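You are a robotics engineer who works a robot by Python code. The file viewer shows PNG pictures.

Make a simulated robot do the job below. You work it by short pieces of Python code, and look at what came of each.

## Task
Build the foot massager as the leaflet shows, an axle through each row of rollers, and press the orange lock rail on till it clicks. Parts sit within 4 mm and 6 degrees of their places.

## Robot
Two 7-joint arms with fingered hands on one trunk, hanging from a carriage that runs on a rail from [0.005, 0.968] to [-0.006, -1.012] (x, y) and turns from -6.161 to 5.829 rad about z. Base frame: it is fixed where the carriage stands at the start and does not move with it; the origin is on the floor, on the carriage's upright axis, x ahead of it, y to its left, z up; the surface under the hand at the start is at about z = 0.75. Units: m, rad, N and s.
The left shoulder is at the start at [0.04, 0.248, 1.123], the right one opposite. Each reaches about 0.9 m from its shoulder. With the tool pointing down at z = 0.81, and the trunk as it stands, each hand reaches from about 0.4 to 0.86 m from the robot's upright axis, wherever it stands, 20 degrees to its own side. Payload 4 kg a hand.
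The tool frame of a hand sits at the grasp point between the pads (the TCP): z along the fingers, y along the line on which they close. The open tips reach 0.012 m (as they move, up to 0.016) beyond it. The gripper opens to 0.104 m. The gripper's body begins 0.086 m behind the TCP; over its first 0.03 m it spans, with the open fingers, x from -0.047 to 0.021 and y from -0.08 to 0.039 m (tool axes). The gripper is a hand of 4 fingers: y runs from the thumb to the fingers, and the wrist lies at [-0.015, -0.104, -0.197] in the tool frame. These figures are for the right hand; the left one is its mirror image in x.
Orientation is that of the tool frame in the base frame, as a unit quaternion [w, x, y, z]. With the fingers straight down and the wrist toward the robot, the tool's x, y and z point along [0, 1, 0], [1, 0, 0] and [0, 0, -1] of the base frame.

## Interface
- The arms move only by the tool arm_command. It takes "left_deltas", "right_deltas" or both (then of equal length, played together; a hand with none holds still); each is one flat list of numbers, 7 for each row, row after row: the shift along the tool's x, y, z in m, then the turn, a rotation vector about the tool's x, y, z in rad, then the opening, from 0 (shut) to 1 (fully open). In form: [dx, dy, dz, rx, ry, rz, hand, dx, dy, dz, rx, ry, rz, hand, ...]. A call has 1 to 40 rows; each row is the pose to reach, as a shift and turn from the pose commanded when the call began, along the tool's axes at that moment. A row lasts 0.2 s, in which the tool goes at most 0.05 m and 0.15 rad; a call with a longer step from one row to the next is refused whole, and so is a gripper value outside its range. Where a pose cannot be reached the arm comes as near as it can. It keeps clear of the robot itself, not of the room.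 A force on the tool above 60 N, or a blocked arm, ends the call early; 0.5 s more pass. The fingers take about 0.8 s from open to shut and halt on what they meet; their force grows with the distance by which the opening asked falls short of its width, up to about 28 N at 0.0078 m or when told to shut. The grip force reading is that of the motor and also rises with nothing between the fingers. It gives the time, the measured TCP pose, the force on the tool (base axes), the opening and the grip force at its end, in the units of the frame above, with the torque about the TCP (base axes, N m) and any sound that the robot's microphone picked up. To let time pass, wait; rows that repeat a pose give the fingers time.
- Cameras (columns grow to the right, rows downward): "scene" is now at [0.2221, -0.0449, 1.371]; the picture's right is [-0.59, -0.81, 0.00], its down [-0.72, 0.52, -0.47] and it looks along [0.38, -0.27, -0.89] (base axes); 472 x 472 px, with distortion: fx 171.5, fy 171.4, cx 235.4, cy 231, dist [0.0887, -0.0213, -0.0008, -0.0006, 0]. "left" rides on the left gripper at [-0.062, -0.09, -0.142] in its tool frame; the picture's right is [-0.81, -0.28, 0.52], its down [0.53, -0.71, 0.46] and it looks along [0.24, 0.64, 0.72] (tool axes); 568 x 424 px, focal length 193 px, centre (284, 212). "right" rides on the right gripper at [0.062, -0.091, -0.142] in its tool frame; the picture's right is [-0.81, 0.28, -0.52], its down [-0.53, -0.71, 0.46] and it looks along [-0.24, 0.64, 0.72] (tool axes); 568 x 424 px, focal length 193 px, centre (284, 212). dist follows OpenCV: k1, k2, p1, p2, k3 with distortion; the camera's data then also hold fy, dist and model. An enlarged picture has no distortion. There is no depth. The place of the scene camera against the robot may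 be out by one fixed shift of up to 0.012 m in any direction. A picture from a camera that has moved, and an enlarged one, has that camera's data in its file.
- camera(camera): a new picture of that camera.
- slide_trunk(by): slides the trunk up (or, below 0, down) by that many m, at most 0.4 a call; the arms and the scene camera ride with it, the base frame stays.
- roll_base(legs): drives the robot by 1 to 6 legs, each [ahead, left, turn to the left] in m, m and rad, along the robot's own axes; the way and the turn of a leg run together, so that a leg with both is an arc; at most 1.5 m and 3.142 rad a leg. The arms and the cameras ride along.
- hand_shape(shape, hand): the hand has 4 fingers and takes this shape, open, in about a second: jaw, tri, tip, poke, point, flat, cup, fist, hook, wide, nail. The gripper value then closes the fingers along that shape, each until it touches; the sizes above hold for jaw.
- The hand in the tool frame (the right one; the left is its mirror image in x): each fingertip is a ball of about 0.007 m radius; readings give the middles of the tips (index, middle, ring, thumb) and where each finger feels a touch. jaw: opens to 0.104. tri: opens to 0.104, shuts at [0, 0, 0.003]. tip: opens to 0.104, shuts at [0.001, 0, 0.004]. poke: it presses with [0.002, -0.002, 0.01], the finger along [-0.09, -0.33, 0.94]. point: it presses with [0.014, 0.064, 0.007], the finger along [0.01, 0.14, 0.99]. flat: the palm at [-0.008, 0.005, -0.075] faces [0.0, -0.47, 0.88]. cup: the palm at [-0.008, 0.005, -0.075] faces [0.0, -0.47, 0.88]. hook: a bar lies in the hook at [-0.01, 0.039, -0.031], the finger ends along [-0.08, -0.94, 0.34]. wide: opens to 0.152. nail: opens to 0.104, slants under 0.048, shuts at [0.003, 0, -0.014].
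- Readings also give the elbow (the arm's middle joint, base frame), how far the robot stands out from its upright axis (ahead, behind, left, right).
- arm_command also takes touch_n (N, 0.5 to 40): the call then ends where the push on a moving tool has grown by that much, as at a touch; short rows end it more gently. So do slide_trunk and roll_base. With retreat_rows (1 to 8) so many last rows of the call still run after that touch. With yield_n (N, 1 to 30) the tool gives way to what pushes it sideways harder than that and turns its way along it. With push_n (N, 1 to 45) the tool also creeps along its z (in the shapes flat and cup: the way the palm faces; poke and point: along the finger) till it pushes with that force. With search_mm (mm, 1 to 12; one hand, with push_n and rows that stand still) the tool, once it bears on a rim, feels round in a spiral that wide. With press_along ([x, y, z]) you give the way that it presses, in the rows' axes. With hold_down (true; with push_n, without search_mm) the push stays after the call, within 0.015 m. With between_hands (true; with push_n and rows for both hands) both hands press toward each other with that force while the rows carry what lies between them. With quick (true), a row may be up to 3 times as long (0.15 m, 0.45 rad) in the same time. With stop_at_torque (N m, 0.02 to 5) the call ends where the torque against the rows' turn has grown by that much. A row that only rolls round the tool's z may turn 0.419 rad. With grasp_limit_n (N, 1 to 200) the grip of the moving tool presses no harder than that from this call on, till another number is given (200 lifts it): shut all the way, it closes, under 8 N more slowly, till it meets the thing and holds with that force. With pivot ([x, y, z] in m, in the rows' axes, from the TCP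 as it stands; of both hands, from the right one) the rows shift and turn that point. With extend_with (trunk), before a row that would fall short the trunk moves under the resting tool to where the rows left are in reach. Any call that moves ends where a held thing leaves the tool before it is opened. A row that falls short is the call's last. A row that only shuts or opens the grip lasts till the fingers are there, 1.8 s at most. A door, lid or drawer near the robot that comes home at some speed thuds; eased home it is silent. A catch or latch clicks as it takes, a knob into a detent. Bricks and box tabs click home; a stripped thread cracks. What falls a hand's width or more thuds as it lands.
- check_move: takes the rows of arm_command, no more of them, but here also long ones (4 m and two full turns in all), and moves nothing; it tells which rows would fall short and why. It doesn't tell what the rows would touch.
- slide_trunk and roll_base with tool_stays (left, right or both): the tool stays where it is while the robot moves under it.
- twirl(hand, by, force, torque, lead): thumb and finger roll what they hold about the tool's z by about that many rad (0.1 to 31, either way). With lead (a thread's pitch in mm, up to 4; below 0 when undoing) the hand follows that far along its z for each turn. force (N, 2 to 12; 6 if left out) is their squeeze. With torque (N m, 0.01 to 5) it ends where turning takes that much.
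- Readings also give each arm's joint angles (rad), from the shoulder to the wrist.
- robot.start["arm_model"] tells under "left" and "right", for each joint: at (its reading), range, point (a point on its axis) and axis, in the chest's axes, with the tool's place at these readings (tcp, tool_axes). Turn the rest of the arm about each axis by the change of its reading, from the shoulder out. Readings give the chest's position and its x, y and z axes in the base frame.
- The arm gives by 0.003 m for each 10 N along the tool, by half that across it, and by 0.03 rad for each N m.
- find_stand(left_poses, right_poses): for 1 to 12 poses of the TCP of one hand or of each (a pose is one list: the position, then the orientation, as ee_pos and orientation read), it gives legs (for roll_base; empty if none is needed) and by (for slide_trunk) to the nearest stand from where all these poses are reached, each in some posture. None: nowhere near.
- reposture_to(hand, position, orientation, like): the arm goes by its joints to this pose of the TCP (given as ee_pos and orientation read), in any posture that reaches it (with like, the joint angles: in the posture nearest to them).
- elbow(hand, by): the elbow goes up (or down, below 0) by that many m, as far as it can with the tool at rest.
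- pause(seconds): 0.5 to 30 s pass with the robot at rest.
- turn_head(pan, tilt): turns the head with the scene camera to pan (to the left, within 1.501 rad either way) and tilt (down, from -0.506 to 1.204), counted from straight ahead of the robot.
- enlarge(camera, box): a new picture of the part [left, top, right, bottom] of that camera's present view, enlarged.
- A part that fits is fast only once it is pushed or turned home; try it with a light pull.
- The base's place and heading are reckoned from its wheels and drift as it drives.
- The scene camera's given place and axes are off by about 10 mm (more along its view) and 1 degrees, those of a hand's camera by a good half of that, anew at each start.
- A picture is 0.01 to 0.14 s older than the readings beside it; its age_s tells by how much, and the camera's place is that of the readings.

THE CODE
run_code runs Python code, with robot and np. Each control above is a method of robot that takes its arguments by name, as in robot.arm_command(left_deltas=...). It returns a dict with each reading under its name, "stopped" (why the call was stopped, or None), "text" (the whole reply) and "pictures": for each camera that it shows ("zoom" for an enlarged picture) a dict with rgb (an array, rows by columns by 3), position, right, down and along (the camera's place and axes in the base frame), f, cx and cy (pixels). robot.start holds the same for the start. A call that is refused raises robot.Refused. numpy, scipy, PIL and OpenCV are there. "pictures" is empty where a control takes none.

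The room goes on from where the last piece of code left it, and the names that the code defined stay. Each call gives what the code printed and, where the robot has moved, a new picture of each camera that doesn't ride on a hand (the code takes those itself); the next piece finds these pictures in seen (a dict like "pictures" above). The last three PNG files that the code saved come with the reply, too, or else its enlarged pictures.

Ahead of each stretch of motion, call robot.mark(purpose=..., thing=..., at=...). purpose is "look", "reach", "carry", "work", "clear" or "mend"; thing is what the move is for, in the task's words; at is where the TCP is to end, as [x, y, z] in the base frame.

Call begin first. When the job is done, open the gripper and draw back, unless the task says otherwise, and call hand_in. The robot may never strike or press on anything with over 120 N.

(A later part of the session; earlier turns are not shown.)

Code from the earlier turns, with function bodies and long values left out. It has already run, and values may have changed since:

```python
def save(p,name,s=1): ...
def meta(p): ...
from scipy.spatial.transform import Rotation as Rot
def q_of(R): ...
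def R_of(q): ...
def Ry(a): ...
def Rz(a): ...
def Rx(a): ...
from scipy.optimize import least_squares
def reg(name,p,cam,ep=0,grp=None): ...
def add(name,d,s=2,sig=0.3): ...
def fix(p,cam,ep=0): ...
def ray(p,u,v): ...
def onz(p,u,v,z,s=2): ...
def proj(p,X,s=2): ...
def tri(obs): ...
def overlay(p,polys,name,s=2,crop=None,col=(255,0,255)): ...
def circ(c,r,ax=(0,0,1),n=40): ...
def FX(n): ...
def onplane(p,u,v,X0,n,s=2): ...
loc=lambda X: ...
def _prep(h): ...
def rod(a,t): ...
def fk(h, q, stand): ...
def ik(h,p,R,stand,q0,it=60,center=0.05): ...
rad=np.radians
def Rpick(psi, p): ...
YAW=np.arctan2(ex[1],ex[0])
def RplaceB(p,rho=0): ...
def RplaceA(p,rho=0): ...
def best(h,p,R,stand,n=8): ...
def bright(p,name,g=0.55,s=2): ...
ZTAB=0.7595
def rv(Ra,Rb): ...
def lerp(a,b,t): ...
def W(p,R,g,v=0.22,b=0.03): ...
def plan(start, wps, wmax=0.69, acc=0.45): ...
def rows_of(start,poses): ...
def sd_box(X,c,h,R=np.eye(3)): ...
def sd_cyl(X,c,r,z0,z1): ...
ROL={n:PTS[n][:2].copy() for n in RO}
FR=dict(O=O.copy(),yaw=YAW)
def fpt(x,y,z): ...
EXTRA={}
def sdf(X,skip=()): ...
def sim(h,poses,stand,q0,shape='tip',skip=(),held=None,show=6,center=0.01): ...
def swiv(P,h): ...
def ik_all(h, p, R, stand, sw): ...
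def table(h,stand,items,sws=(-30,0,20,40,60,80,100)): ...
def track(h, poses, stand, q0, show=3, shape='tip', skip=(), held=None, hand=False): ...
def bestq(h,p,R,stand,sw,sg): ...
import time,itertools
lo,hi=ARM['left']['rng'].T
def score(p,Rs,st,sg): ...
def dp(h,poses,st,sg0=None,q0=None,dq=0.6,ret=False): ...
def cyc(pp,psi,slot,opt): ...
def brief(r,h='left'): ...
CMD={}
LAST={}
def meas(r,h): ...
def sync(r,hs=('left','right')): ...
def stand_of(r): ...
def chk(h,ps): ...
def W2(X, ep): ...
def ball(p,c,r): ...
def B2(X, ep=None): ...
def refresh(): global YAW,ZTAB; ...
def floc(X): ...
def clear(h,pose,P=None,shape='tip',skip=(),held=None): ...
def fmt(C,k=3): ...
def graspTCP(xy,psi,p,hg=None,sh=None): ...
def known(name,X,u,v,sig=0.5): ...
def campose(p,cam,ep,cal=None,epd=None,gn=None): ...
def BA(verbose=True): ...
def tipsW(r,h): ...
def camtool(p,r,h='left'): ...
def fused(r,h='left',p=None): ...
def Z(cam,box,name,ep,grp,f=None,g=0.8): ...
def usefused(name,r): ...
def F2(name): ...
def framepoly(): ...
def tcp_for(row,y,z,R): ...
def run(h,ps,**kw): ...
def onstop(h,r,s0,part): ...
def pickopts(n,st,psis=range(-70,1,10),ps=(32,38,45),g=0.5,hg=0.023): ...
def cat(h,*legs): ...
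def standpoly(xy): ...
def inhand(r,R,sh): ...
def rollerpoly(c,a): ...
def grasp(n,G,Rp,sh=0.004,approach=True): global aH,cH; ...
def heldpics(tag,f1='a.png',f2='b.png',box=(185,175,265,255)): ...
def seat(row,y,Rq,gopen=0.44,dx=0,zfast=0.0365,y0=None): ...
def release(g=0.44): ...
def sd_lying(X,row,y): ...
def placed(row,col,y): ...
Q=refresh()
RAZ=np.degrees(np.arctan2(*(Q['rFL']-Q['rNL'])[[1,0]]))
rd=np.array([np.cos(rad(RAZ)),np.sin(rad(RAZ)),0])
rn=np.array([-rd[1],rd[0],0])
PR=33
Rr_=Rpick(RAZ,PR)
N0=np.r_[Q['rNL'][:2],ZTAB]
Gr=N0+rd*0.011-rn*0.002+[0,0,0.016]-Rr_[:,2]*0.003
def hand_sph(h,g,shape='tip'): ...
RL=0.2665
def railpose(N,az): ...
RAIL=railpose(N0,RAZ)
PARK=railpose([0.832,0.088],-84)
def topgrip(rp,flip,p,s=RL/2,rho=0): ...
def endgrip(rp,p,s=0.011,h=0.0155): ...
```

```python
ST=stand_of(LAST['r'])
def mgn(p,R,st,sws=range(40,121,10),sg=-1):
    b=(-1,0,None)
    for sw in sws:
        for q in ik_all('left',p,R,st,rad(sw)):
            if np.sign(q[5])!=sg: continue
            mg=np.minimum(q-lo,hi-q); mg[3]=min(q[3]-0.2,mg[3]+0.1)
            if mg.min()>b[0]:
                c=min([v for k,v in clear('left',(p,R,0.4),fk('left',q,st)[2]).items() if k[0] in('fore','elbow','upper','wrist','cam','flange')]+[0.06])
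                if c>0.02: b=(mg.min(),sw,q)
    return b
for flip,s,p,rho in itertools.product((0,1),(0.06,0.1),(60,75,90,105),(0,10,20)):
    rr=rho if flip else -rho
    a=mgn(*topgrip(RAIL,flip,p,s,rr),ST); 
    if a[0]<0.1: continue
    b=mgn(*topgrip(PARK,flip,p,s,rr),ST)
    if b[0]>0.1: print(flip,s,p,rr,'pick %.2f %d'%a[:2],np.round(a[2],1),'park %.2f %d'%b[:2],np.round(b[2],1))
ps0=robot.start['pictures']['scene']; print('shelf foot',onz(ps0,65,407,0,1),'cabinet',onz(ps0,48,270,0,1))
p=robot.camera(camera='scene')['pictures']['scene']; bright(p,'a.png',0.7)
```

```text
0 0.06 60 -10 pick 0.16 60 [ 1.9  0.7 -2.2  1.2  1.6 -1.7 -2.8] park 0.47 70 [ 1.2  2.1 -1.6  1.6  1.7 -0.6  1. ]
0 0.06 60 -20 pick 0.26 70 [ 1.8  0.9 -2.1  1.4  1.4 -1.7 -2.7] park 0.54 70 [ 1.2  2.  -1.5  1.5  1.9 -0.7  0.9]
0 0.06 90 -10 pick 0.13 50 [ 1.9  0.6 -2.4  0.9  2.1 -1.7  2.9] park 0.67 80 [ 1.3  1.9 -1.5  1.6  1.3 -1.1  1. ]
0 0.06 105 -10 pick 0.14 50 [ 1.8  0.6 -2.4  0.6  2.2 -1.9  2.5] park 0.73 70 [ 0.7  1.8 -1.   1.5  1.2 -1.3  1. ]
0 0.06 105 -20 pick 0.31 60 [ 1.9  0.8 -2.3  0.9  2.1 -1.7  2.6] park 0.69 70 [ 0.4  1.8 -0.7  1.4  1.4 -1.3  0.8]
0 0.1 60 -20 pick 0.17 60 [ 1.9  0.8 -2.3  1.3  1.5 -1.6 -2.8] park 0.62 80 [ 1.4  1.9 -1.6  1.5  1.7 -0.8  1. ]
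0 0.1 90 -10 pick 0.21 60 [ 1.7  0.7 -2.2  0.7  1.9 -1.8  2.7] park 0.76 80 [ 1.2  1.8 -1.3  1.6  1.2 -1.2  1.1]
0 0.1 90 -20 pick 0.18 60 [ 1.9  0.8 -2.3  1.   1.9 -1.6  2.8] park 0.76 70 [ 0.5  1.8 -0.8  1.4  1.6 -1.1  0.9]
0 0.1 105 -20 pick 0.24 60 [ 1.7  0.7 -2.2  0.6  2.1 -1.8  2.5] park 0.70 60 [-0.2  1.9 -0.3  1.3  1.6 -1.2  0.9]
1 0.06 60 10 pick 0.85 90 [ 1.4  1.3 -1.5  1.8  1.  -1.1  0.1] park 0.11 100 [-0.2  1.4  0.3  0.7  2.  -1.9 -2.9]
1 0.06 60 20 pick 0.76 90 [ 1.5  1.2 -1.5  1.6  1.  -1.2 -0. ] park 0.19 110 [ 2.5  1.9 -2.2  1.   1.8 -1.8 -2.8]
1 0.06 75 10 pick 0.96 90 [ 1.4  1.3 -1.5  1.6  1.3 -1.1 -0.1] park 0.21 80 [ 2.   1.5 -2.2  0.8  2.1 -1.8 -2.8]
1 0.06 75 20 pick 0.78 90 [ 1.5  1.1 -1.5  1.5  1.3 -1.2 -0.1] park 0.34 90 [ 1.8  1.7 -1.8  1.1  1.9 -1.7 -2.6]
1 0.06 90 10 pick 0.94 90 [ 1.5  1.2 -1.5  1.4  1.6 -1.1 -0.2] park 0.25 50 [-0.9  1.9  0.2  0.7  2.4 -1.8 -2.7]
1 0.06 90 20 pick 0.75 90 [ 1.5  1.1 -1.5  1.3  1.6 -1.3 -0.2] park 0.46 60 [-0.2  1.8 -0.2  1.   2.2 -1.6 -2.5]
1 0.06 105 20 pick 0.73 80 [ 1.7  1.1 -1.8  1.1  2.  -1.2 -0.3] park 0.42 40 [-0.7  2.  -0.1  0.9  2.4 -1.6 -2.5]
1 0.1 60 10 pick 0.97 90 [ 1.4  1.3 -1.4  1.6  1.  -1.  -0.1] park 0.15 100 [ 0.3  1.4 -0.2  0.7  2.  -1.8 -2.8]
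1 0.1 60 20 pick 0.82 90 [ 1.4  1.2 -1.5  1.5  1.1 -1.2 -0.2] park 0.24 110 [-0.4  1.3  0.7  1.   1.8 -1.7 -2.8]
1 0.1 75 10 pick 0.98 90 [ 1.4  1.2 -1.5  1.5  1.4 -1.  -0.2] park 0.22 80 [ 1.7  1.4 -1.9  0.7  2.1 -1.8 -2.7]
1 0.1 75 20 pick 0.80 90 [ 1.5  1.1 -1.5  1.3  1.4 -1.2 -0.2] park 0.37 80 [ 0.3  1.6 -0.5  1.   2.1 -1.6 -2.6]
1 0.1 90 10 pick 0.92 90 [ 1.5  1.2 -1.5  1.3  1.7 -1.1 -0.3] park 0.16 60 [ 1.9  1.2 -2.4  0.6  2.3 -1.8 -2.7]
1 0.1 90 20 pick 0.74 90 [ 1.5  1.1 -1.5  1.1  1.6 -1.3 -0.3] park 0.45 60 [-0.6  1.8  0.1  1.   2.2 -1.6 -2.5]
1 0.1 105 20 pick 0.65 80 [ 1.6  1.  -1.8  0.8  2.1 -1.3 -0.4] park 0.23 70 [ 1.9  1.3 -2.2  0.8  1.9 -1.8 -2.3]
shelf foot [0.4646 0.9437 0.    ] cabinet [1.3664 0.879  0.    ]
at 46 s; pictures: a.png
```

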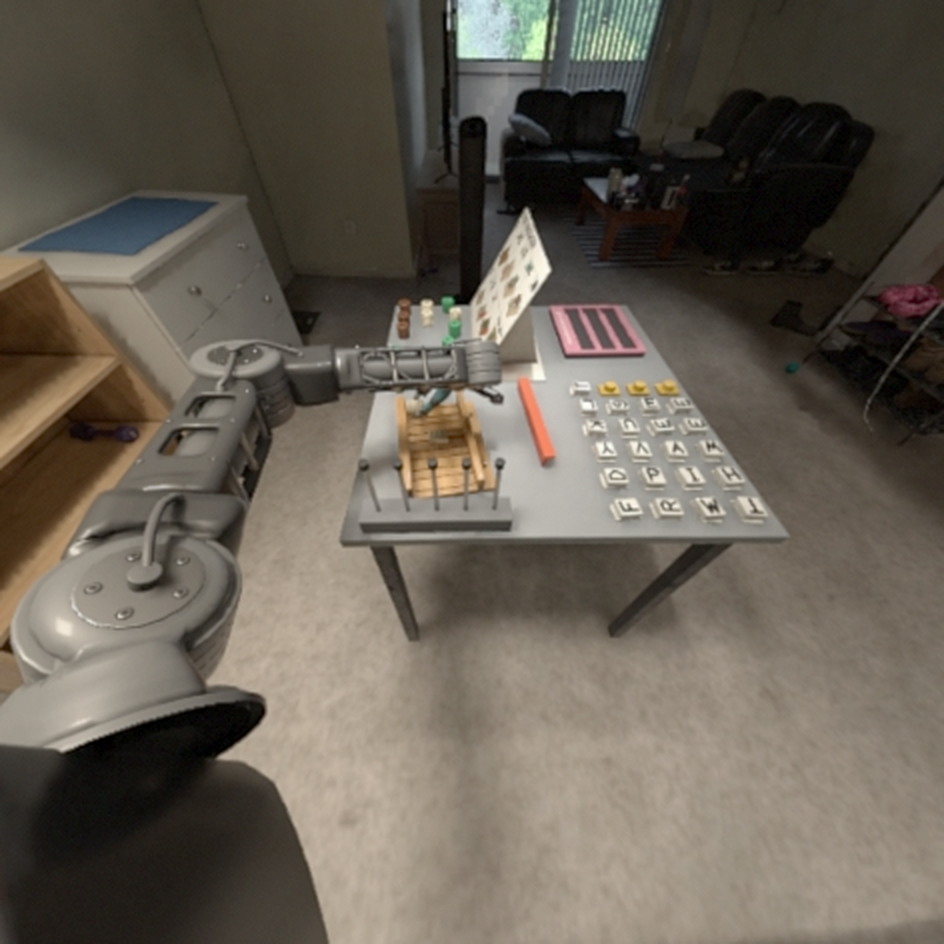

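```python
def topgrip(rp,flip,p,s=RL/2,rho=0,h=0.0245):
    R=Rpick(0,p) if not flip else Rpick(180,180-p)
    R=Rx(rad(rho))@R
    return rp[0]+rp[1]@(np.array([s,-0.0115,h])-0.003*R[:,2]),rp[1]@R
TG=dict(flip=0,p=97,s=0.11,rho=-12)
G,Rg=topgrip(RAIL,**TG); print(G,mgn(G,Rg,ST),mgn(*topgrip(PARK,**TG),ST))
P0=CMD['left']
ps=plan(P0,[W(P0[0]-0.02*P0[1][:,2]+[0,0,0.05],P0[1],0.46,0.12,0.03),W(G+[0,0.01,0.055],Rg,0.6,0.23)])
print(chk('left',ps+plan(ps[-1],[W(G,Rg,0.5)]))); print(track('left',ps,ST,LAST['r']['left_joint angles'],hand=True,show=6))
```

```text
[ 0.7203 -0.328   0.7785] (np.float64(0.19340546484342935), 50, array([ 1.7075,  0.5649, -2.3339,  0.4628,  2.0945, -1.8137,  2.5094])) (np.float64(0.7707668875584588), 70, array([ 0.4221,  1.7949, -0.7203,  1.4706,  1.3555, -1.1798,  1.0776]))
every row is in reach
left fingertips at the last pose, as now bent (base frame): [[0.719, -0.3, 0.768], [0.719, -0.322, 0.828], [0.703, -0.324, 0.838], [0.724, -0.359, 0.782]]
(array([ 1.7846,  0.6597, -2.1136,  0.579 ,  1.8773, -1.9273,  2.5636]), 'n=16 bad [] marg [1.  1.1 0.3 0.5 1.  0.  0.4] sw 64..88 | tipT/5L 11@0 tipF/5L 13@0 thumb/5L 19@0 fing/5L 22@0 tipF/wallL 24@0 tipT/wallL 24@0')
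at 46 s; pictures: scene
```

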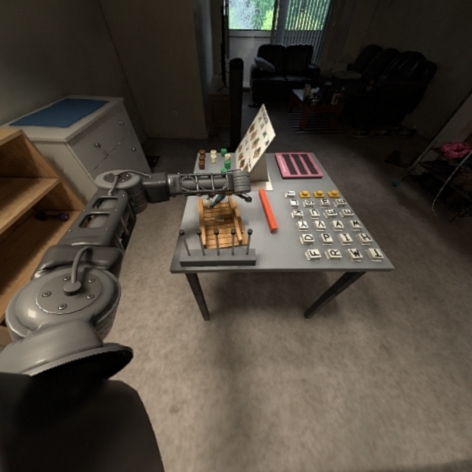

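```python
robot.mark(purpose='reach',thing='orange lock rail',at=[float(x) for x in G])
ps=plan(P0,[W(P0[0]-0.02*P0[1][:,2]+[0,0,0.05],P0[1],0.46,0.12,0.03),W(G+[0,0.005,0.055],Rg,0.9,0.23)])
r=run('left',ps); brief(r)
r=robot.hand_shape(shape='tri',hand='left'); LAST['r']=r; CMD['left']=(CMD['left'][0],CMD['left'][1],1.0); print(r['left_fingertips'],r['left_width'])
def railpoly(rp):
    T=lambda L: np.array([rp[0]+rp[1]@np.array(v) for v in L]); pol=[]
    pr_=[(0,0),(0,0.0318),(-0.023,0.0318),(-0.023,0.029),(-0.004,0.029),(-0.004,0),(0,0)]
    for s in (0,RL): pol.append(T([(s,y,z) for y,z in pr_]))
    for y,z in [(0,0),(0,0.0318),(-0.023,0.0318)]: pol.append(T([(s,y,z) for s in np.linspace(0,RL,6)]))
    return pol
p=robot.camera(camera='left')['pictures']['left']; bright(p,'a.png',0.7)
uv=proj(p,[RAIL[0],RAIL[0]+RL*rd],1); print(uv)
```

```text
off: pos [ 1.7  0.  -0. ] rot [-0.05 -0.07  0.1 ]
stopped None | clock 50.4 base [0.002, 0.0011, -1.131] chest [-0.0001, 0.0007, 1.0205]
left [0.722, -0.3229, 0.8334] [-0.056, -0.032, 0.992, -0.107] F [-0.4, 0.0, 0.3] T [0.0, -0.03, -0.03] w 0.0952 gf 0.1 q [1.709, 0.625, -1.925, 0.482, 1.721, -1.974, 2.534] elb [0.512, -0.1107, 1.0493]
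  > left joints allow a turn about the tool's z of: [4.189, 0.0]
[[-0.008, 0.0576, 0.0025], [0.009, 0.0542, 0.0038], [0.025, -0.0068, -0.0552], [0.0, -0.0599, 0.002]] 0.095
[[255.0096 287.9023]
 [437.4885 168.9443]]
at 51 s; pictures: scene, a.png
```

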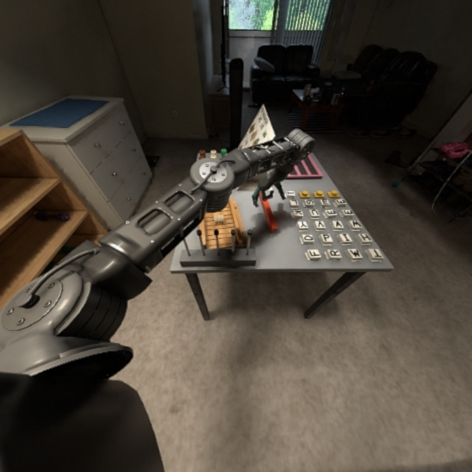

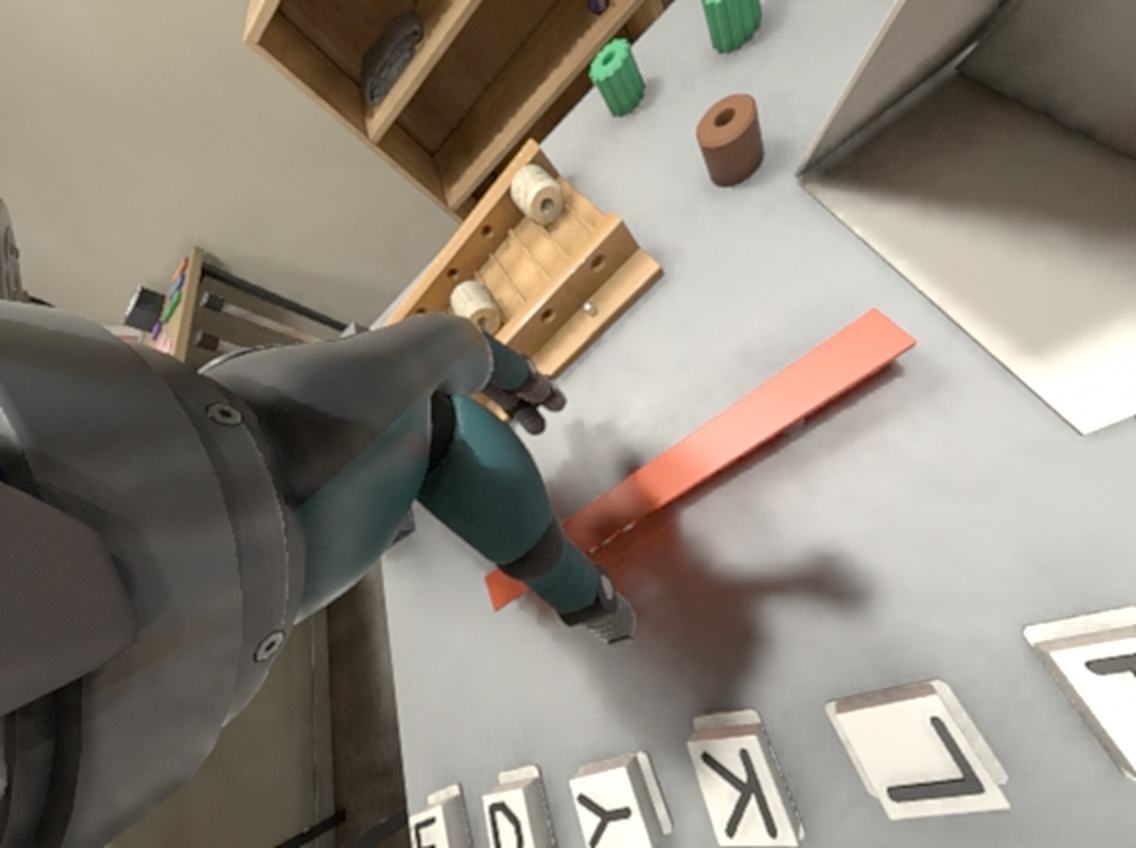

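```python
Z('left',[235,145,465,315],'l12a',2,'l12'); p=F2('l12a'); p['rgb']=(np.clip(p['rgb']/255.,0,1)**0.7*255).astype(np.uint8); overlay(p,railpoly(RAIL)+framepoly(),'a.png')
Z('left',[375,150,465,225],'l12b',2,'l12','b.png',0.6)
Z('left',[245,15,410,180],'l12c',2,'l12','c.png',0.8);
```

```text
at 55 s; pictures: a.png, b.png, c.png
```

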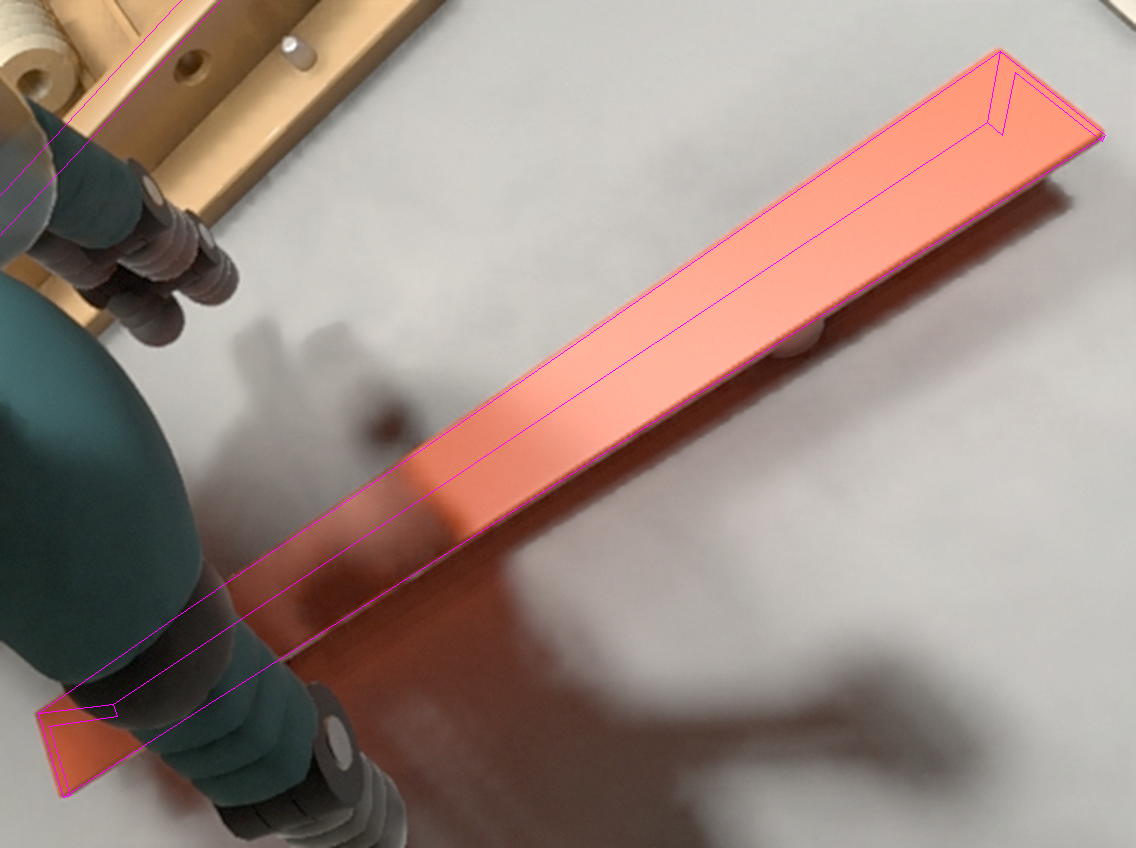

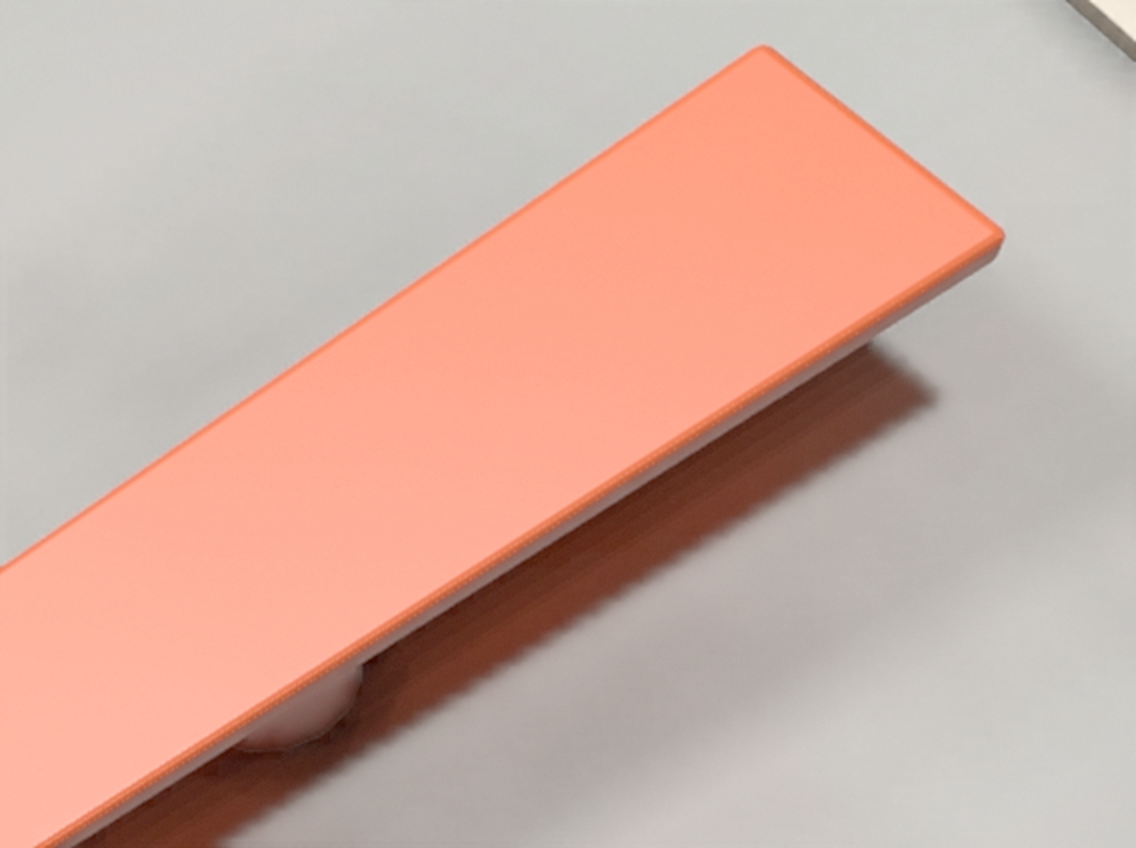

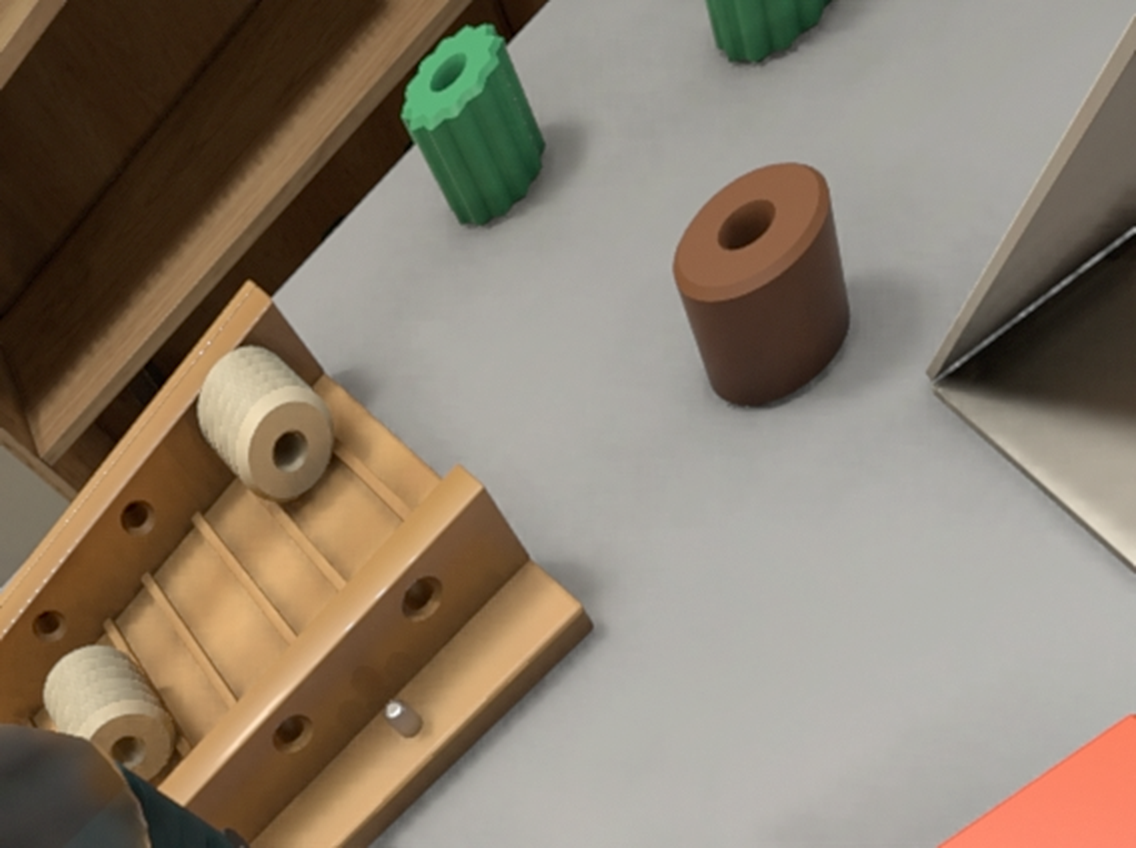

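```python
for uv in [(240,748),(290,751),(330,731),(352,705)]: print('boss',RAIL[1].T@(onz(F2('l12b'),*uv,ZTAB)-RAIL[0]))
add('l12c',dict(g6=(448,73),b4=(747,226),Lfo=(249,281),Lfi=(271,297),Rfi=(457,464),Rfo=(484,486),Bf=(583,607),Df=(394,711),leafN=(935,388)))
add('l12a',dict(rFL=(1000,48),rFR=(1105,134),rNL=(36,713),rNR=(64,797)))
add('l9a',dict(b1=(464,259),b2=(391,329),c1=(602,340),c2=(562,408),g1=(749,390),c4=(787,510),g2=(747,664),c3=(417,606)))
add('s9a',dict(Lfo=(41,53),Lfi=(110,48),Rfi=(519,9),Rfo=(566,6),Bf=(643,83),Rni=(687,703),Rno=(744,697),Lno=(84,779),Lni=(167,769),Df=(637,176),Dn=(745,573),ax2=(59,568),ax3=(330,564),ax4=(597,562),ax5=(865,560)))
BA(); Q=refresh(); print(ZTAB,np.degrees(YAW),FR['O'],{n:floc(Q[n]) for n in ['Df','Dn','Lfi','Lni','Lfo','Rfi','Rfo','Rni','Bf']}); print({n:RAIL[1].T@(Q[n]-RAIL[0]) for n in ['rFL','rFR','rNL','rNR']},ROL)
```

```text
boss [ 0.2047 -0.0166  0.    ]
boss [ 0.208  -0.0194  0.    ]
boss [ 0.2118 -0.0198  0.    ]
boss [ 0.2148 -0.0188  0.    ]
zt 0.7528 rms 0.186 {'scene': array([ 0.0012, -0.0009, -0.006 , -0.0039,  0.0141, -0.0121]), 'left': array([-0.0012,  0.0032, -0.0079,  0.0064, -0.0069,  0.0069]), 'right': array([-0.0054,  0.0055, -0.0017, -0.0027,  0.0012,  0.0039]), 'shift': array([-0.0093, -0.0049,  0.0028])} {0: array([0., 0., 0., 0.]), 2: array([-0.0006, -0.0011,  0.0004,  0.0014])}
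[('pl', 't1', [0.59, 1.14]), ('l3a', 'Lfo', [-1.14, -1.04]), ('l12c', 'leafN', [0.02, -0.96]), ('l3a', 'known', [-0.21, 1.11])]
0.7523672779468475 8.218617883133357 [ 0.6767 -0.169   0.7934] {'Df': array([ 0.0777, -0.0261,  0.0196]), 'Dn': array([-0.0787, -0.0261,  0.0205]), 'Lfi': array([0.1334, 0.1223, 0.0412]), 'Lni': array([-0.1337,  0.1225,  0.0411]), 'Lfo': array([0.1334, 0.1399, 0.0407]), 'Rfi': array([ 0.1332, -0.0002,  0.0412]), 'Rfo': array([ 0.1335, -0.0132,  0.0411]), 'Rni': array([-0.1332,  0.0002,  0.0409]), 'Bf': array([ 0.1337, -0.0383,  0.0084])}
{'rFL': array([ 0.2669, -0.0005,  0.0321]), 'rFR': array([ 0.2668, -0.0236,  0.0321]), 'rNL': array([-0.0005, -0.0004,  0.0324]), 'rNR': array([ 0.    , -0.0234,  0.032 ])} {'b1': array([1.2671, 0.0127]), 'b2': array([1.1916, 0.0095]), 'b3': array([1.1285, 0.0053]), 'c1': array([ 1.2645, -0.0591]), 'c2': array([ 1.2045, -0.0614]), 'g1': array([ 1.2881, -0.1233]), 'c4': array([ 1.2208, -0.1488]), 'g2': array([ 1.1391, -0.1462]), 'g3': array([ 1.05  , -0.1274]), 'g4': array([1.0021, 0.0163]), 'g5': array([ 0.9547, -0.0459]), 'g6': array([ 0.8729, -0.0054]), 'b4': array([ 0.8921, -0.1505])}
at 55 s; pictures: none, as the robot has not moved
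```

```python
_refresh=refresh
def refresh():
    global ZTAB
    Q=_refresh(); ZTAB=0.7515; return Q
Q=refresh(); RAIL=railpose(Q['rNL'],4.33); PARK=railpose([0.825,0.088],-84)
def railpts(): 
    L=[(s,y,z) for s in np.linspace(0,RL,19) for y,z in [(-0.002,0.002),(-0.002,0.016),(-0.002,0.03),(-0.021,0.03)]]
    L+=[(s+dx,-0.012+dy,z) for s in (0.0555,0.211) for dx,dy in ((0.006,0),(-0.006,0),(0,-0.006)) for z in (0.002,0.015)]
    return np.array(L)
def railheld(tp,rp): return ((rp[0]+railpts()@rp[1].T-tp[0])@tp[1],0.002)
for s,p,rho in [(0.14,90,-15),(0.14,97,-15),(0.135,92,-14),(0.13,92,-14)]:
    TG=dict(flip=0,p=p,s=s,rho=rho); G,Rg=topgrip(RAIL,**TG); G2,Rg2=topgrip(PARK,**TG)
    print(s,p,rho,mgn(G,Rg,ST),fmt(clear('left',(G2,Rg2,0.36),shape='tri',held=railheld((G,Rg),RAIL),skip=['table']),5))
```

```text
0.14 90 -15 (np.float64(0.2688866119744071), 60, array([ 1.705 ,  0.6442, -2.1652,  0.5483,  1.8757, -1.7382,  2.607 ])) fing/g6 11 curl/g6 13 tipT/5L 14 thumb/5L 15 tipF/g6 17
0.14 97 -15 (-1, 0, None) fing/g6 13 tipT/5L 14 thumb/5L 14 tipF/g6 17 curl/g6 17
0.135 92 -14 (np.float64(0.2285870413330775), 60, array([ 1.678 ,  0.6106, -2.149 ,  0.4748,  1.8843, -1.7785,  2.5566])) fing/g6 7 tipF/g6 13 tipT/5L 14 thumb/5L 14 curl/g6 14
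0.13 92 -14 (np.float64(0.23725702565521511), 60, array([ 1.6996,  0.6326, -2.1613,  0.5377,  1.8923, -1.7699,  2.5913])) fing/g6 3 tipF/g6 10 thumb/wallL 10 tipT/wallL 12 curl/g6 14
at 55 s; pictures: none, as the robot has not moved
```

```python
TG=dict(flip=0,p=90,s=0.14,rho=-15,h=0.025); G,Rg=topgrip(RAIL,**TG)
robot.mark(purpose='reach',thing='orange lock rail',at=[float(x) for x in G])
ps=plan(CMD['left'],[W(G+[0,0,0.025],Rg,0.5,0.07,0.01),W(G,Rg,0.42,0.05)]); print(chk('left',ps))
r=run('left',ps); brief(r)
r=run('left',[(G,Rg,0)],grasp_limit_n=16); brief(r); print(r['left_fingertips'])
Z('left',[235,130,500,330],'l13a',2,'l13'); p=F2('l13a'); p['rgb']=(np.clip(p['rgb']/255.,0,1)**0.7*255).astype(np.uint8); overlay(p,railpoly(RAIL)+framepoly(),'a.png')
```

```text
every row is in reach
left fingertips at the last pose, as now bent (base frame): [[0.754, -0.27, 0.761], [0.737, -0.271, 0.76], [0.725, -0.321, 0.834], [0.755, -0.384, 0.792]]
  off: pos [-0.3  1.6 -0.3] rot [0.16 0.14 0.16]
stopped None | clock 56.3 base [0.002, 0.0011, -1.131] chest [-0.0002, 0.0006, 1.0205]
left [0.7489, -0.3245, 0.7798] [0.004, -0.039, 0.991, -0.129] F [0.7, 0.4, 0.1] T [0.01, 0.0, -0.03] w 0.0443 gf 0.1 q [1.63, 0.665, -1.909, 0.534, 1.667, -1.796, 2.613] elb [0.5163, -0.1027, 1.0299]
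  > left joints allow a turn about the tool's z of: [2.618, 0.0]
  off: pos [-0.   1.5  0.4] rot [0.16 0.14 0.16]
stopped None | clock 57.6 base [0.002, 0.0011, -1.131] chest [-0.0001, 0.0006, 1.0205]
left [0.7489, -0.3247, 0.7803] [0.004, -0.039, 0.991, -0.129] F [0.1, 0.3, -0.2] T [0.05, 0.0, -0.04] w 0.0201 gf 16.2 q [1.632, 0.665, -1.911, 0.534, 1.667, -1.796, 2.613] elb [0.5163, -0.1027, 1.0299]
  > left_mean force: [-0.18, 0.08, 0.07]
  > left_touch: [[-0.0102, 0.0102, 0.0049], [0.008, 0.0102, 0.0051], -, [-0.0001, -0.0149, 0.0015]]
  > right_mean force: [-0.09, -0.03, -0.03]
  > left joints allow a turn about the tool's z of: [2.618, 0.0]
[[-0.0088, 0.0152, 0.004], [0.0083, 0.0154, 0.0049], [0.0251, -0.0069, -0.0559], [0.0004, -0.0203, 0.0031]]
at 58 s; pictures: scene, a.png
```

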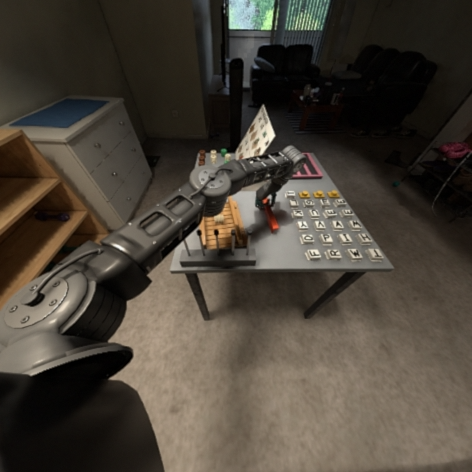

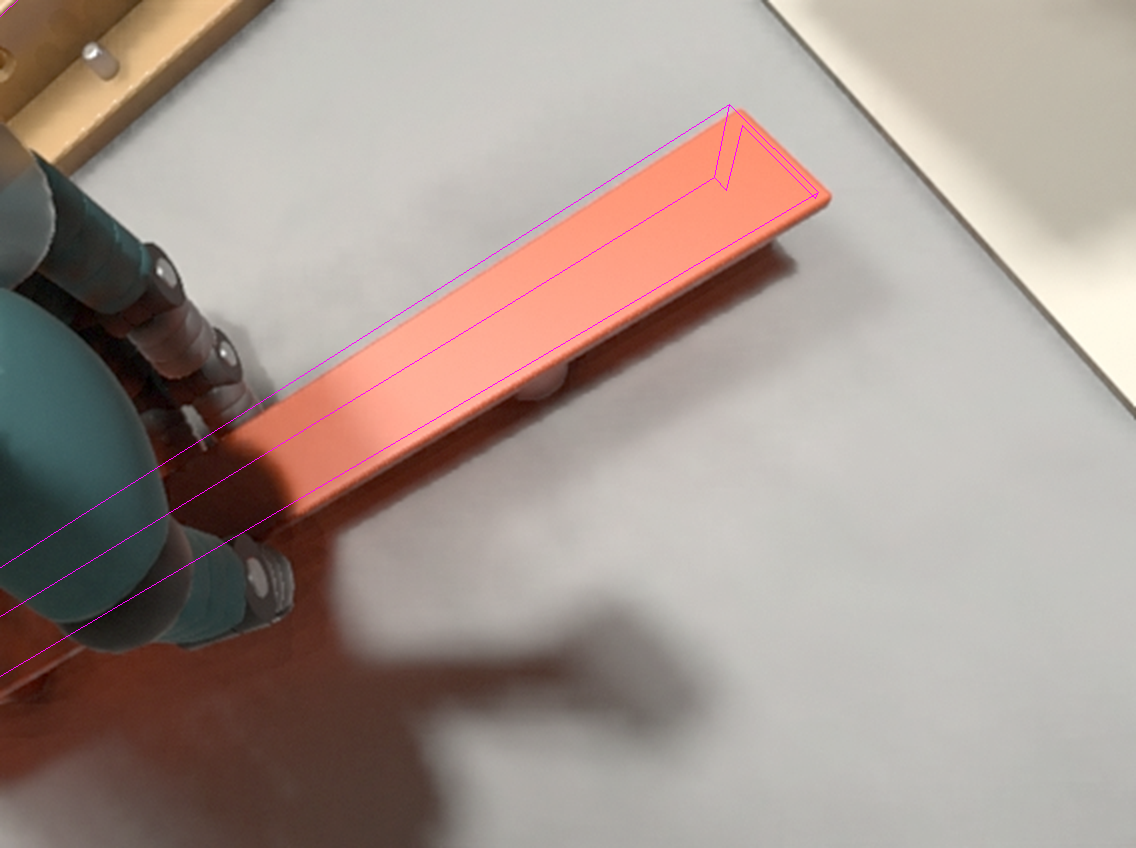

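```python
G2,Rg2=topgrip(PARK,**TG); HLD=railheld((G,Rg),(RAIL[0]-0.0012*RAIL[1][:,1],RAIL[1]))
Rm=lerp((G,Rg,0),(G,Rg2,0),0.55)[1]
ps=plan(CMD['left'],[W(G+[-0.005,0,0.08],Rg,0,0.14,0.035),W([0.775,-0.17,G[2]+0.09],Rm,0,0.2,0.06),W(G2+[0,0,0.075],Rg2,0,0.2,0.03),W(G2+[0,0,0.015],Rg2,0,0.1)])
print(chk('left',ps)); print(track('left',ps[2:],ST,LAST['r']['left_joint angles'],hand=True,show=8,shape='tri',held=HLD))
robot.mark(purpose='carry',thing='orange lock rail',at=[float(x) for x in G2])
```

```text
every row is in reach
left fingertips at the last pose, as now bent (base frame): [[0.844, -0.06, 0.787], [0.842, -0.042, 0.787], [0.834, -0.027, 0.85], [0.808, -0.055, 0.797]]
(array([ 1.5051,  1.6829, -1.5337,  1.4454,  1.2523, -1.3408,  1.0413]), 'n=15 bad [] marg [0.8 0.9 0.4 0.6 1.2 0.1 0.4] sw 72..96 | held/table 15@14 held/wallR 18@14 held/g6 22@13 held/wallL 23@14 held/base 23@14 fing/g6 23@14 held/b4 26@13 tipF/g6 30@14')
at 58 s; pictures: scene
```

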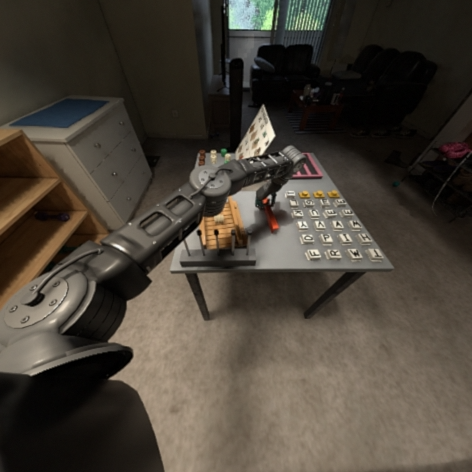

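```python
r=run('left',ps); brief(r)
x,R,_=fused(r); RinH=(Rg.T@(RAIL[0]-0.0012*RAIL[1][:,1]-G),Rg.T@RAIL[1])
def railnow(): x,R,_=fused(LAST['r']); return (x+R@RinH[0],R@RinH[1])
def ov(name,pol,f,s=2,g=0.7): p=F2(name); p['rgb']=(np.clip(p['rgb']/255.,0,1)**g*255).astype(np.uint8); overlay(p,pol,f,s)
Z('left',[235,130,500,330],'l14a',2,'l14'); ov('l14a',railpoly(railnow())+framepoly(),'a.png',1.5)
Z('scene',[175,165,255,245],'s14',2,'s14'); ov('s14',railpoly(railnow())+framepoly(),'b.png')
```

```text
off: pos [ 0.9  1.7 -2. ] rot [ 0.19 -0.18  0.36]
stopped None | clock 61.6 base [0.002, 0.0011, -1.131] chest [0.0011, -0.0002, 1.016]
left [0.829, -0.051, 0.7926] [-0.087, 0.661, 0.739, -0.095] F [-0.3, 0.6, -0.4] T [0.01, 0.01, 0.0] w 0.018 gf 16.1 q [2.129, 1.703, -2.068, 1.45, 1.162, -1.414, 1.023] elb [0.5327, 0.2141, 0.9967]
  > left_touch: [[-0.0086, 0.0103, 0.0046], [0.0085, 0.01, 0.0044], -, [-0.0002, -0.0143, 0.0018]]
  > left joints allow a turn about the tool's z of: [1.745, -1.571]
at 62 s; pictures: scene, a.png, b.png
```

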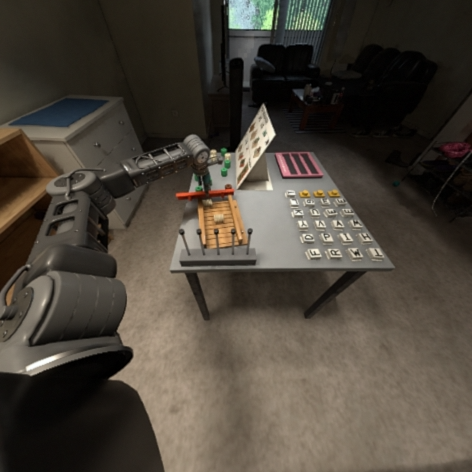

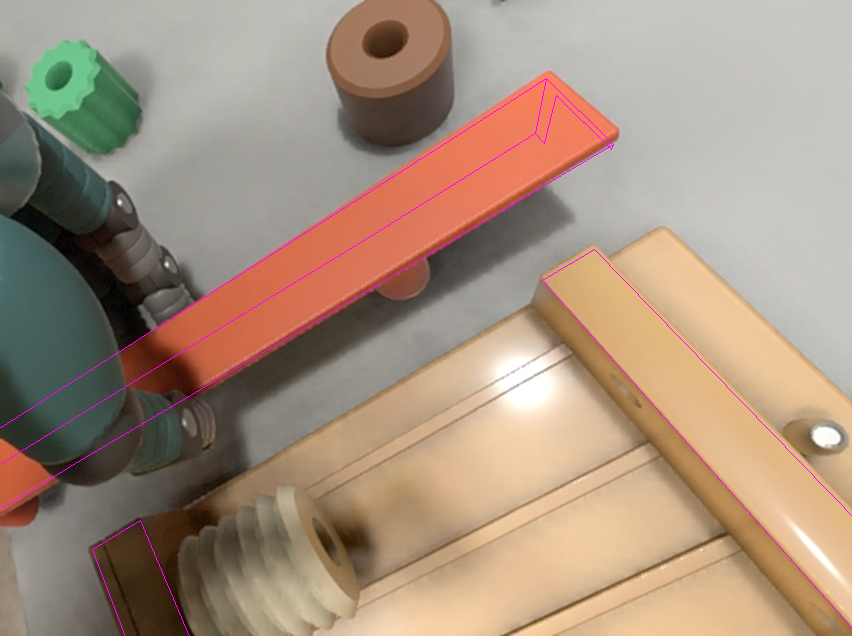

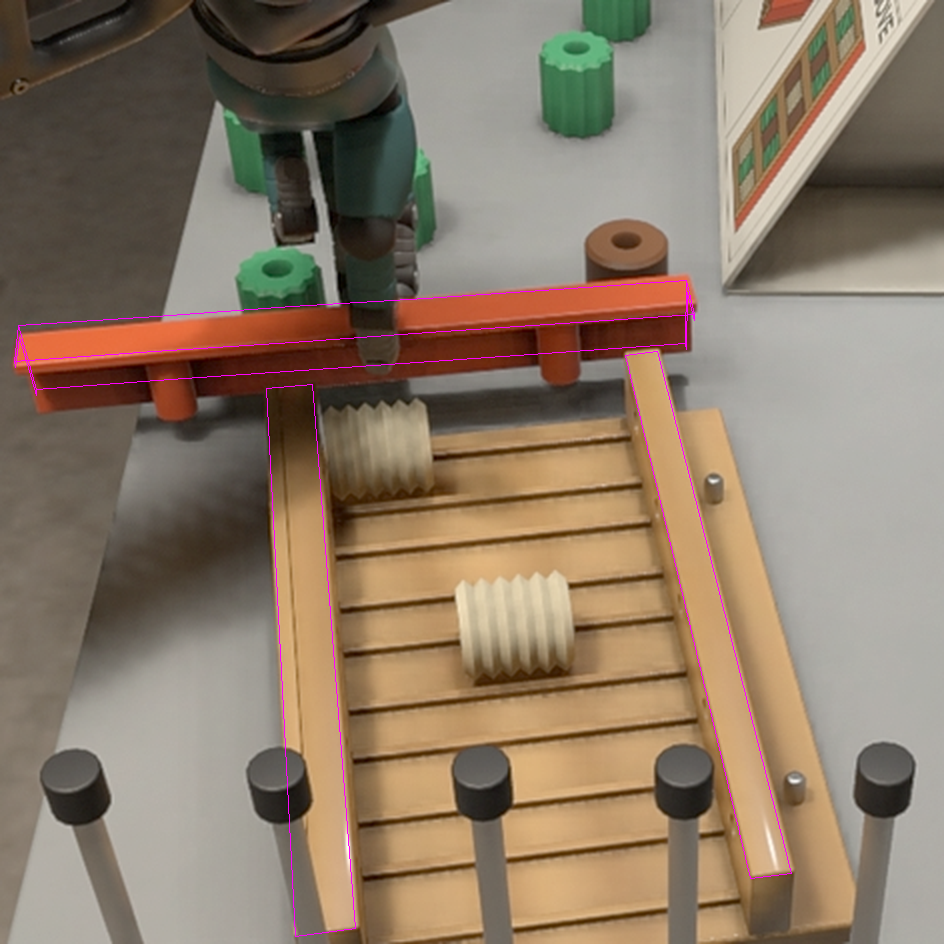

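```python
def fitpose(rp,obs,prior=(0.01,0.3)):
    def un(x): return rp[0]+rp[1]@x[:3],rp[1]@Rot.from_rotvec(x[3:]).as_matrix()
    cams={o[0]:F2(o[0]) for o in obs}
    def res(x):
        t,R=un(x); r=[]
        for name,m,u,v,s in obs:
            p=cams[name]; X=t+R@np.array(m); d=np.linalg.norm(X-p['position']); r+=list((proj(p,X,1)[0]-np.array([u,v])/s)/p['f']*d/0.0007)
        return np.r_[r,x[:3]/prior[0],x[3:]/prior[1]]
    s=least_squares(res,np.zeros(6),x_scale=0.01); print('fit',np.round(s.x[:3]*1000,1),np.round(np.degrees(s.x[3:]),1),'res',np.round(res(s.x)[:-6]*0.7,1)); return un(s.x)
RC=dict(NL=(0,0,0.0318),NR=(0,-0.023,0.0318),FL=(RL,0,0.0318),FR=(RL,-0.023,0.0318),Nb=(0,-0.004,0),Fb=(RL,-0.004,0),NLb=(0,0,0),FLb=(RL,0,0),B1=(0.0555,-0.02,0),B2=(0.211,-0.02,0))
rp=fitpose(railnow(),[('s14',RC['NL'],19,335,2),('s14',RC['NR'],14,366,2),('s14',RC['Nb'],38,412,2),('s14',RC['FL'],689,275,2),('s14',RC['FR'],697,308,2),('s14',RC['Fb'],691,350,2),('s14',RC['B1'],177,420,2),('s14',RC['B2'],561,385,2),('l14a',RC['FL'],549,71,1.5),('l14a',RC['FR'],619,130,1.5)])
print(rp[0],np.degrees(Rot.from_matrix(rp[1]).as_euler('ZYX')))
x,R,_=fused(LAST['r']); RinH=(R.T@(rp[0]-x),R.T@rp[1])
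def tcp_rail(rp): R=rp[1]@RinH[1].T; return rp[0]-R@RinH[0],R
G2,Rg2=tcp_rail(PARK); print(G2,fmt(clear('left',(G2,Rg2,0.33),shape='tri',held=railheld((G2,Rg2),PARK),skip=['table']),5),mgn(G2,Rg2,ST))
```

```text
fit [  1.  -10.3   0.3] [-6.3 -0.3  1.6] res [ 0.3  0.5  0.5  0.4 -0.3 -0.6 -0.3  0.9  0.2 -1.  -0.2  0.  -0.  -0.4
  0.9 -0.9 -0.4  0.6  0.1  0.5]
[0.8137 0.0875 0.7652] [-81.982   -0.0841  -6.0852]
[ 0.8334 -0.051   0.778 ] fing/g6 10 tipF/g6 15 curl/g6 15 thumb/5L 17 held/wallR 18 (np.float64(0.8269063689592766), 80, array([ 1.017 ,  1.7308, -1.186 ,  1.529 ,  1.2081, -1.1802,  1.1394]))
at 62 s; pictures: none, as the robot has not moved
```

```python
ps=plan(CMD['left'],[W(G2+[0,0,0.005],Rg2,0,0.04,0.002),W(G2-[0,0,0.004],Rg2,0,0.01)])
r=run('left',ps,touch_n=2.5); brief(r); print(railnow()[0])
P0=CMD['left']; robot.mark(purpose='clear',thing='orange lock rail',at=[float(x) for x in P0[0]+[0,0,0.04]])
r=run('left',[(P0[0],P0[1],0.36)]); brief(r)
Z('left',[235,130,500,330],'l15a',2,'l15'); ov('l15a',railpoly(PARK)+framepoly(),'a.png',1.5)
Z('scene',[175,165,255,245],'s15',2,'s15'); ov('s15',railpoly(PARK)+framepoly(),'b.png')
Ge,Re=endgrip(PARK,12,0.014); pre=Ge-0.035*Re[:,2]
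ps=plan(CMD['left'],[W(P0[0]+[0,0.005,0.045],P0[1],0.38,0.12,0.03),W([0.82,0.10,0.84],lerp(P0,(Ge,Re,0),0.7)[1],0.38,0.2,0.04),W(pre,Re,0.36,0.15)])
EXTRA['rail']=lambda X: np.minimum(sd_box(X,PARK[0]+PARK[1]@[RL/2,-0.002,0.016],np.array([RL/2,0.002,0.016]),PARK[1]),sd_box(X,PARK[0]+PARK[1]@[RL/2,-0.0115,0.0304],np.array([RL/2,0.0115,0.0015]),PARK[1]))
print(chk('left',ps+plan(ps[-1],[W(Ge,Re,0.36)]))); print(track('left',ps,stand_of(r),r['left_joint angles'],hand=True,show=8,shape='tri'))
```

```text
off: pos [ 1.9 -0.4  4.5] rot [-0.02 -0.06 -0.1 ]
stopped stopped in row 9 (left hand): the force on the tool changed by as much as was asked; the commanded pose now lies on the row's line, as far along as the tool got | clock 63.9 base [0.002, 0.0011, -1.131] chest [0.0013, -0.0002, 1.016]
left [0.835, -0.0519, 0.7793] [-0.054, 0.678, 0.731, -0.053] F [0.0, -0.6, 0.3] T [-0.02, -0.05, 0.01] w 0.0136 gf 16.0 q [2.093, 1.74, -2.077, 1.527, 1.054, -1.33, 1.068] elb [0.5285, 0.2247, 0.9894]
  > left_touch: [[-0.0081, 0.0075, -0.002], [0.0084, 0.0047, -0.0017], -, [-0.0011, -0.0071, -0.0022]]
  > left joints allow a turn about the tool's z of: [1.92, -1.745]
  > stopped in row 9 (left hand): the force on the tool changed by as much as was asked; the commanded pose now lies on the row's line, as far along as the tool got
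[0.8272 0.0876 0.7519]
  off: pos [ 1.9 -0.9  0.4] rot [-0.02 -0.06 -0.1 ]
stopped None | clock 65.4 base [0.002, 0.0011, -1.131] chest [0.0012, -0.0002, 1.016]
left [0.835, -0.0521, 0.7797] [-0.054, 0.678, 0.731, -0.053] F [0.4, -0.1, 0.8] T [0.05, 0.0, -0.01] w 0.0387 gf 0.0 q [2.093, 1.738, -2.077, 1.527, 1.054, -1.33, 1.068] elb [0.5285, 0.2247, 0.9894]
  > left_mean force: [-0.08, -0.06, -0.4]
  > right_mean force: [0.08, -0.04, 0.09]
  > left joints allow a turn about the tool's z of: [1.92, -1.745]
every row is in reach
left fingertips at the last pose, as now bent (base frame): [[0.851, 0.074, 0.775], [0.85, 0.079, 0.759], [0.811, 0.136, 0.755], [0.799, 0.071, 0.768]]
(array([ 2.2628,  2.5465, -2.0082,  1.4282,  2.4156, -0.6489, -0.0349]), 'n=14 bad [] marg [0.6 0.  0.4 0.8 0.4 0.6 2. ] sw 97..129 | tipT/rail 9@0 tipF/g6 12@0 fing/g6 12@0 tipF/rail 13@0 tipT/wallL 20@0 thumb/rail 21@0 tipT/5L 21@0 thumb/wallL 22@0')
at 65 s; pictures: scene, a.png, b.png
```

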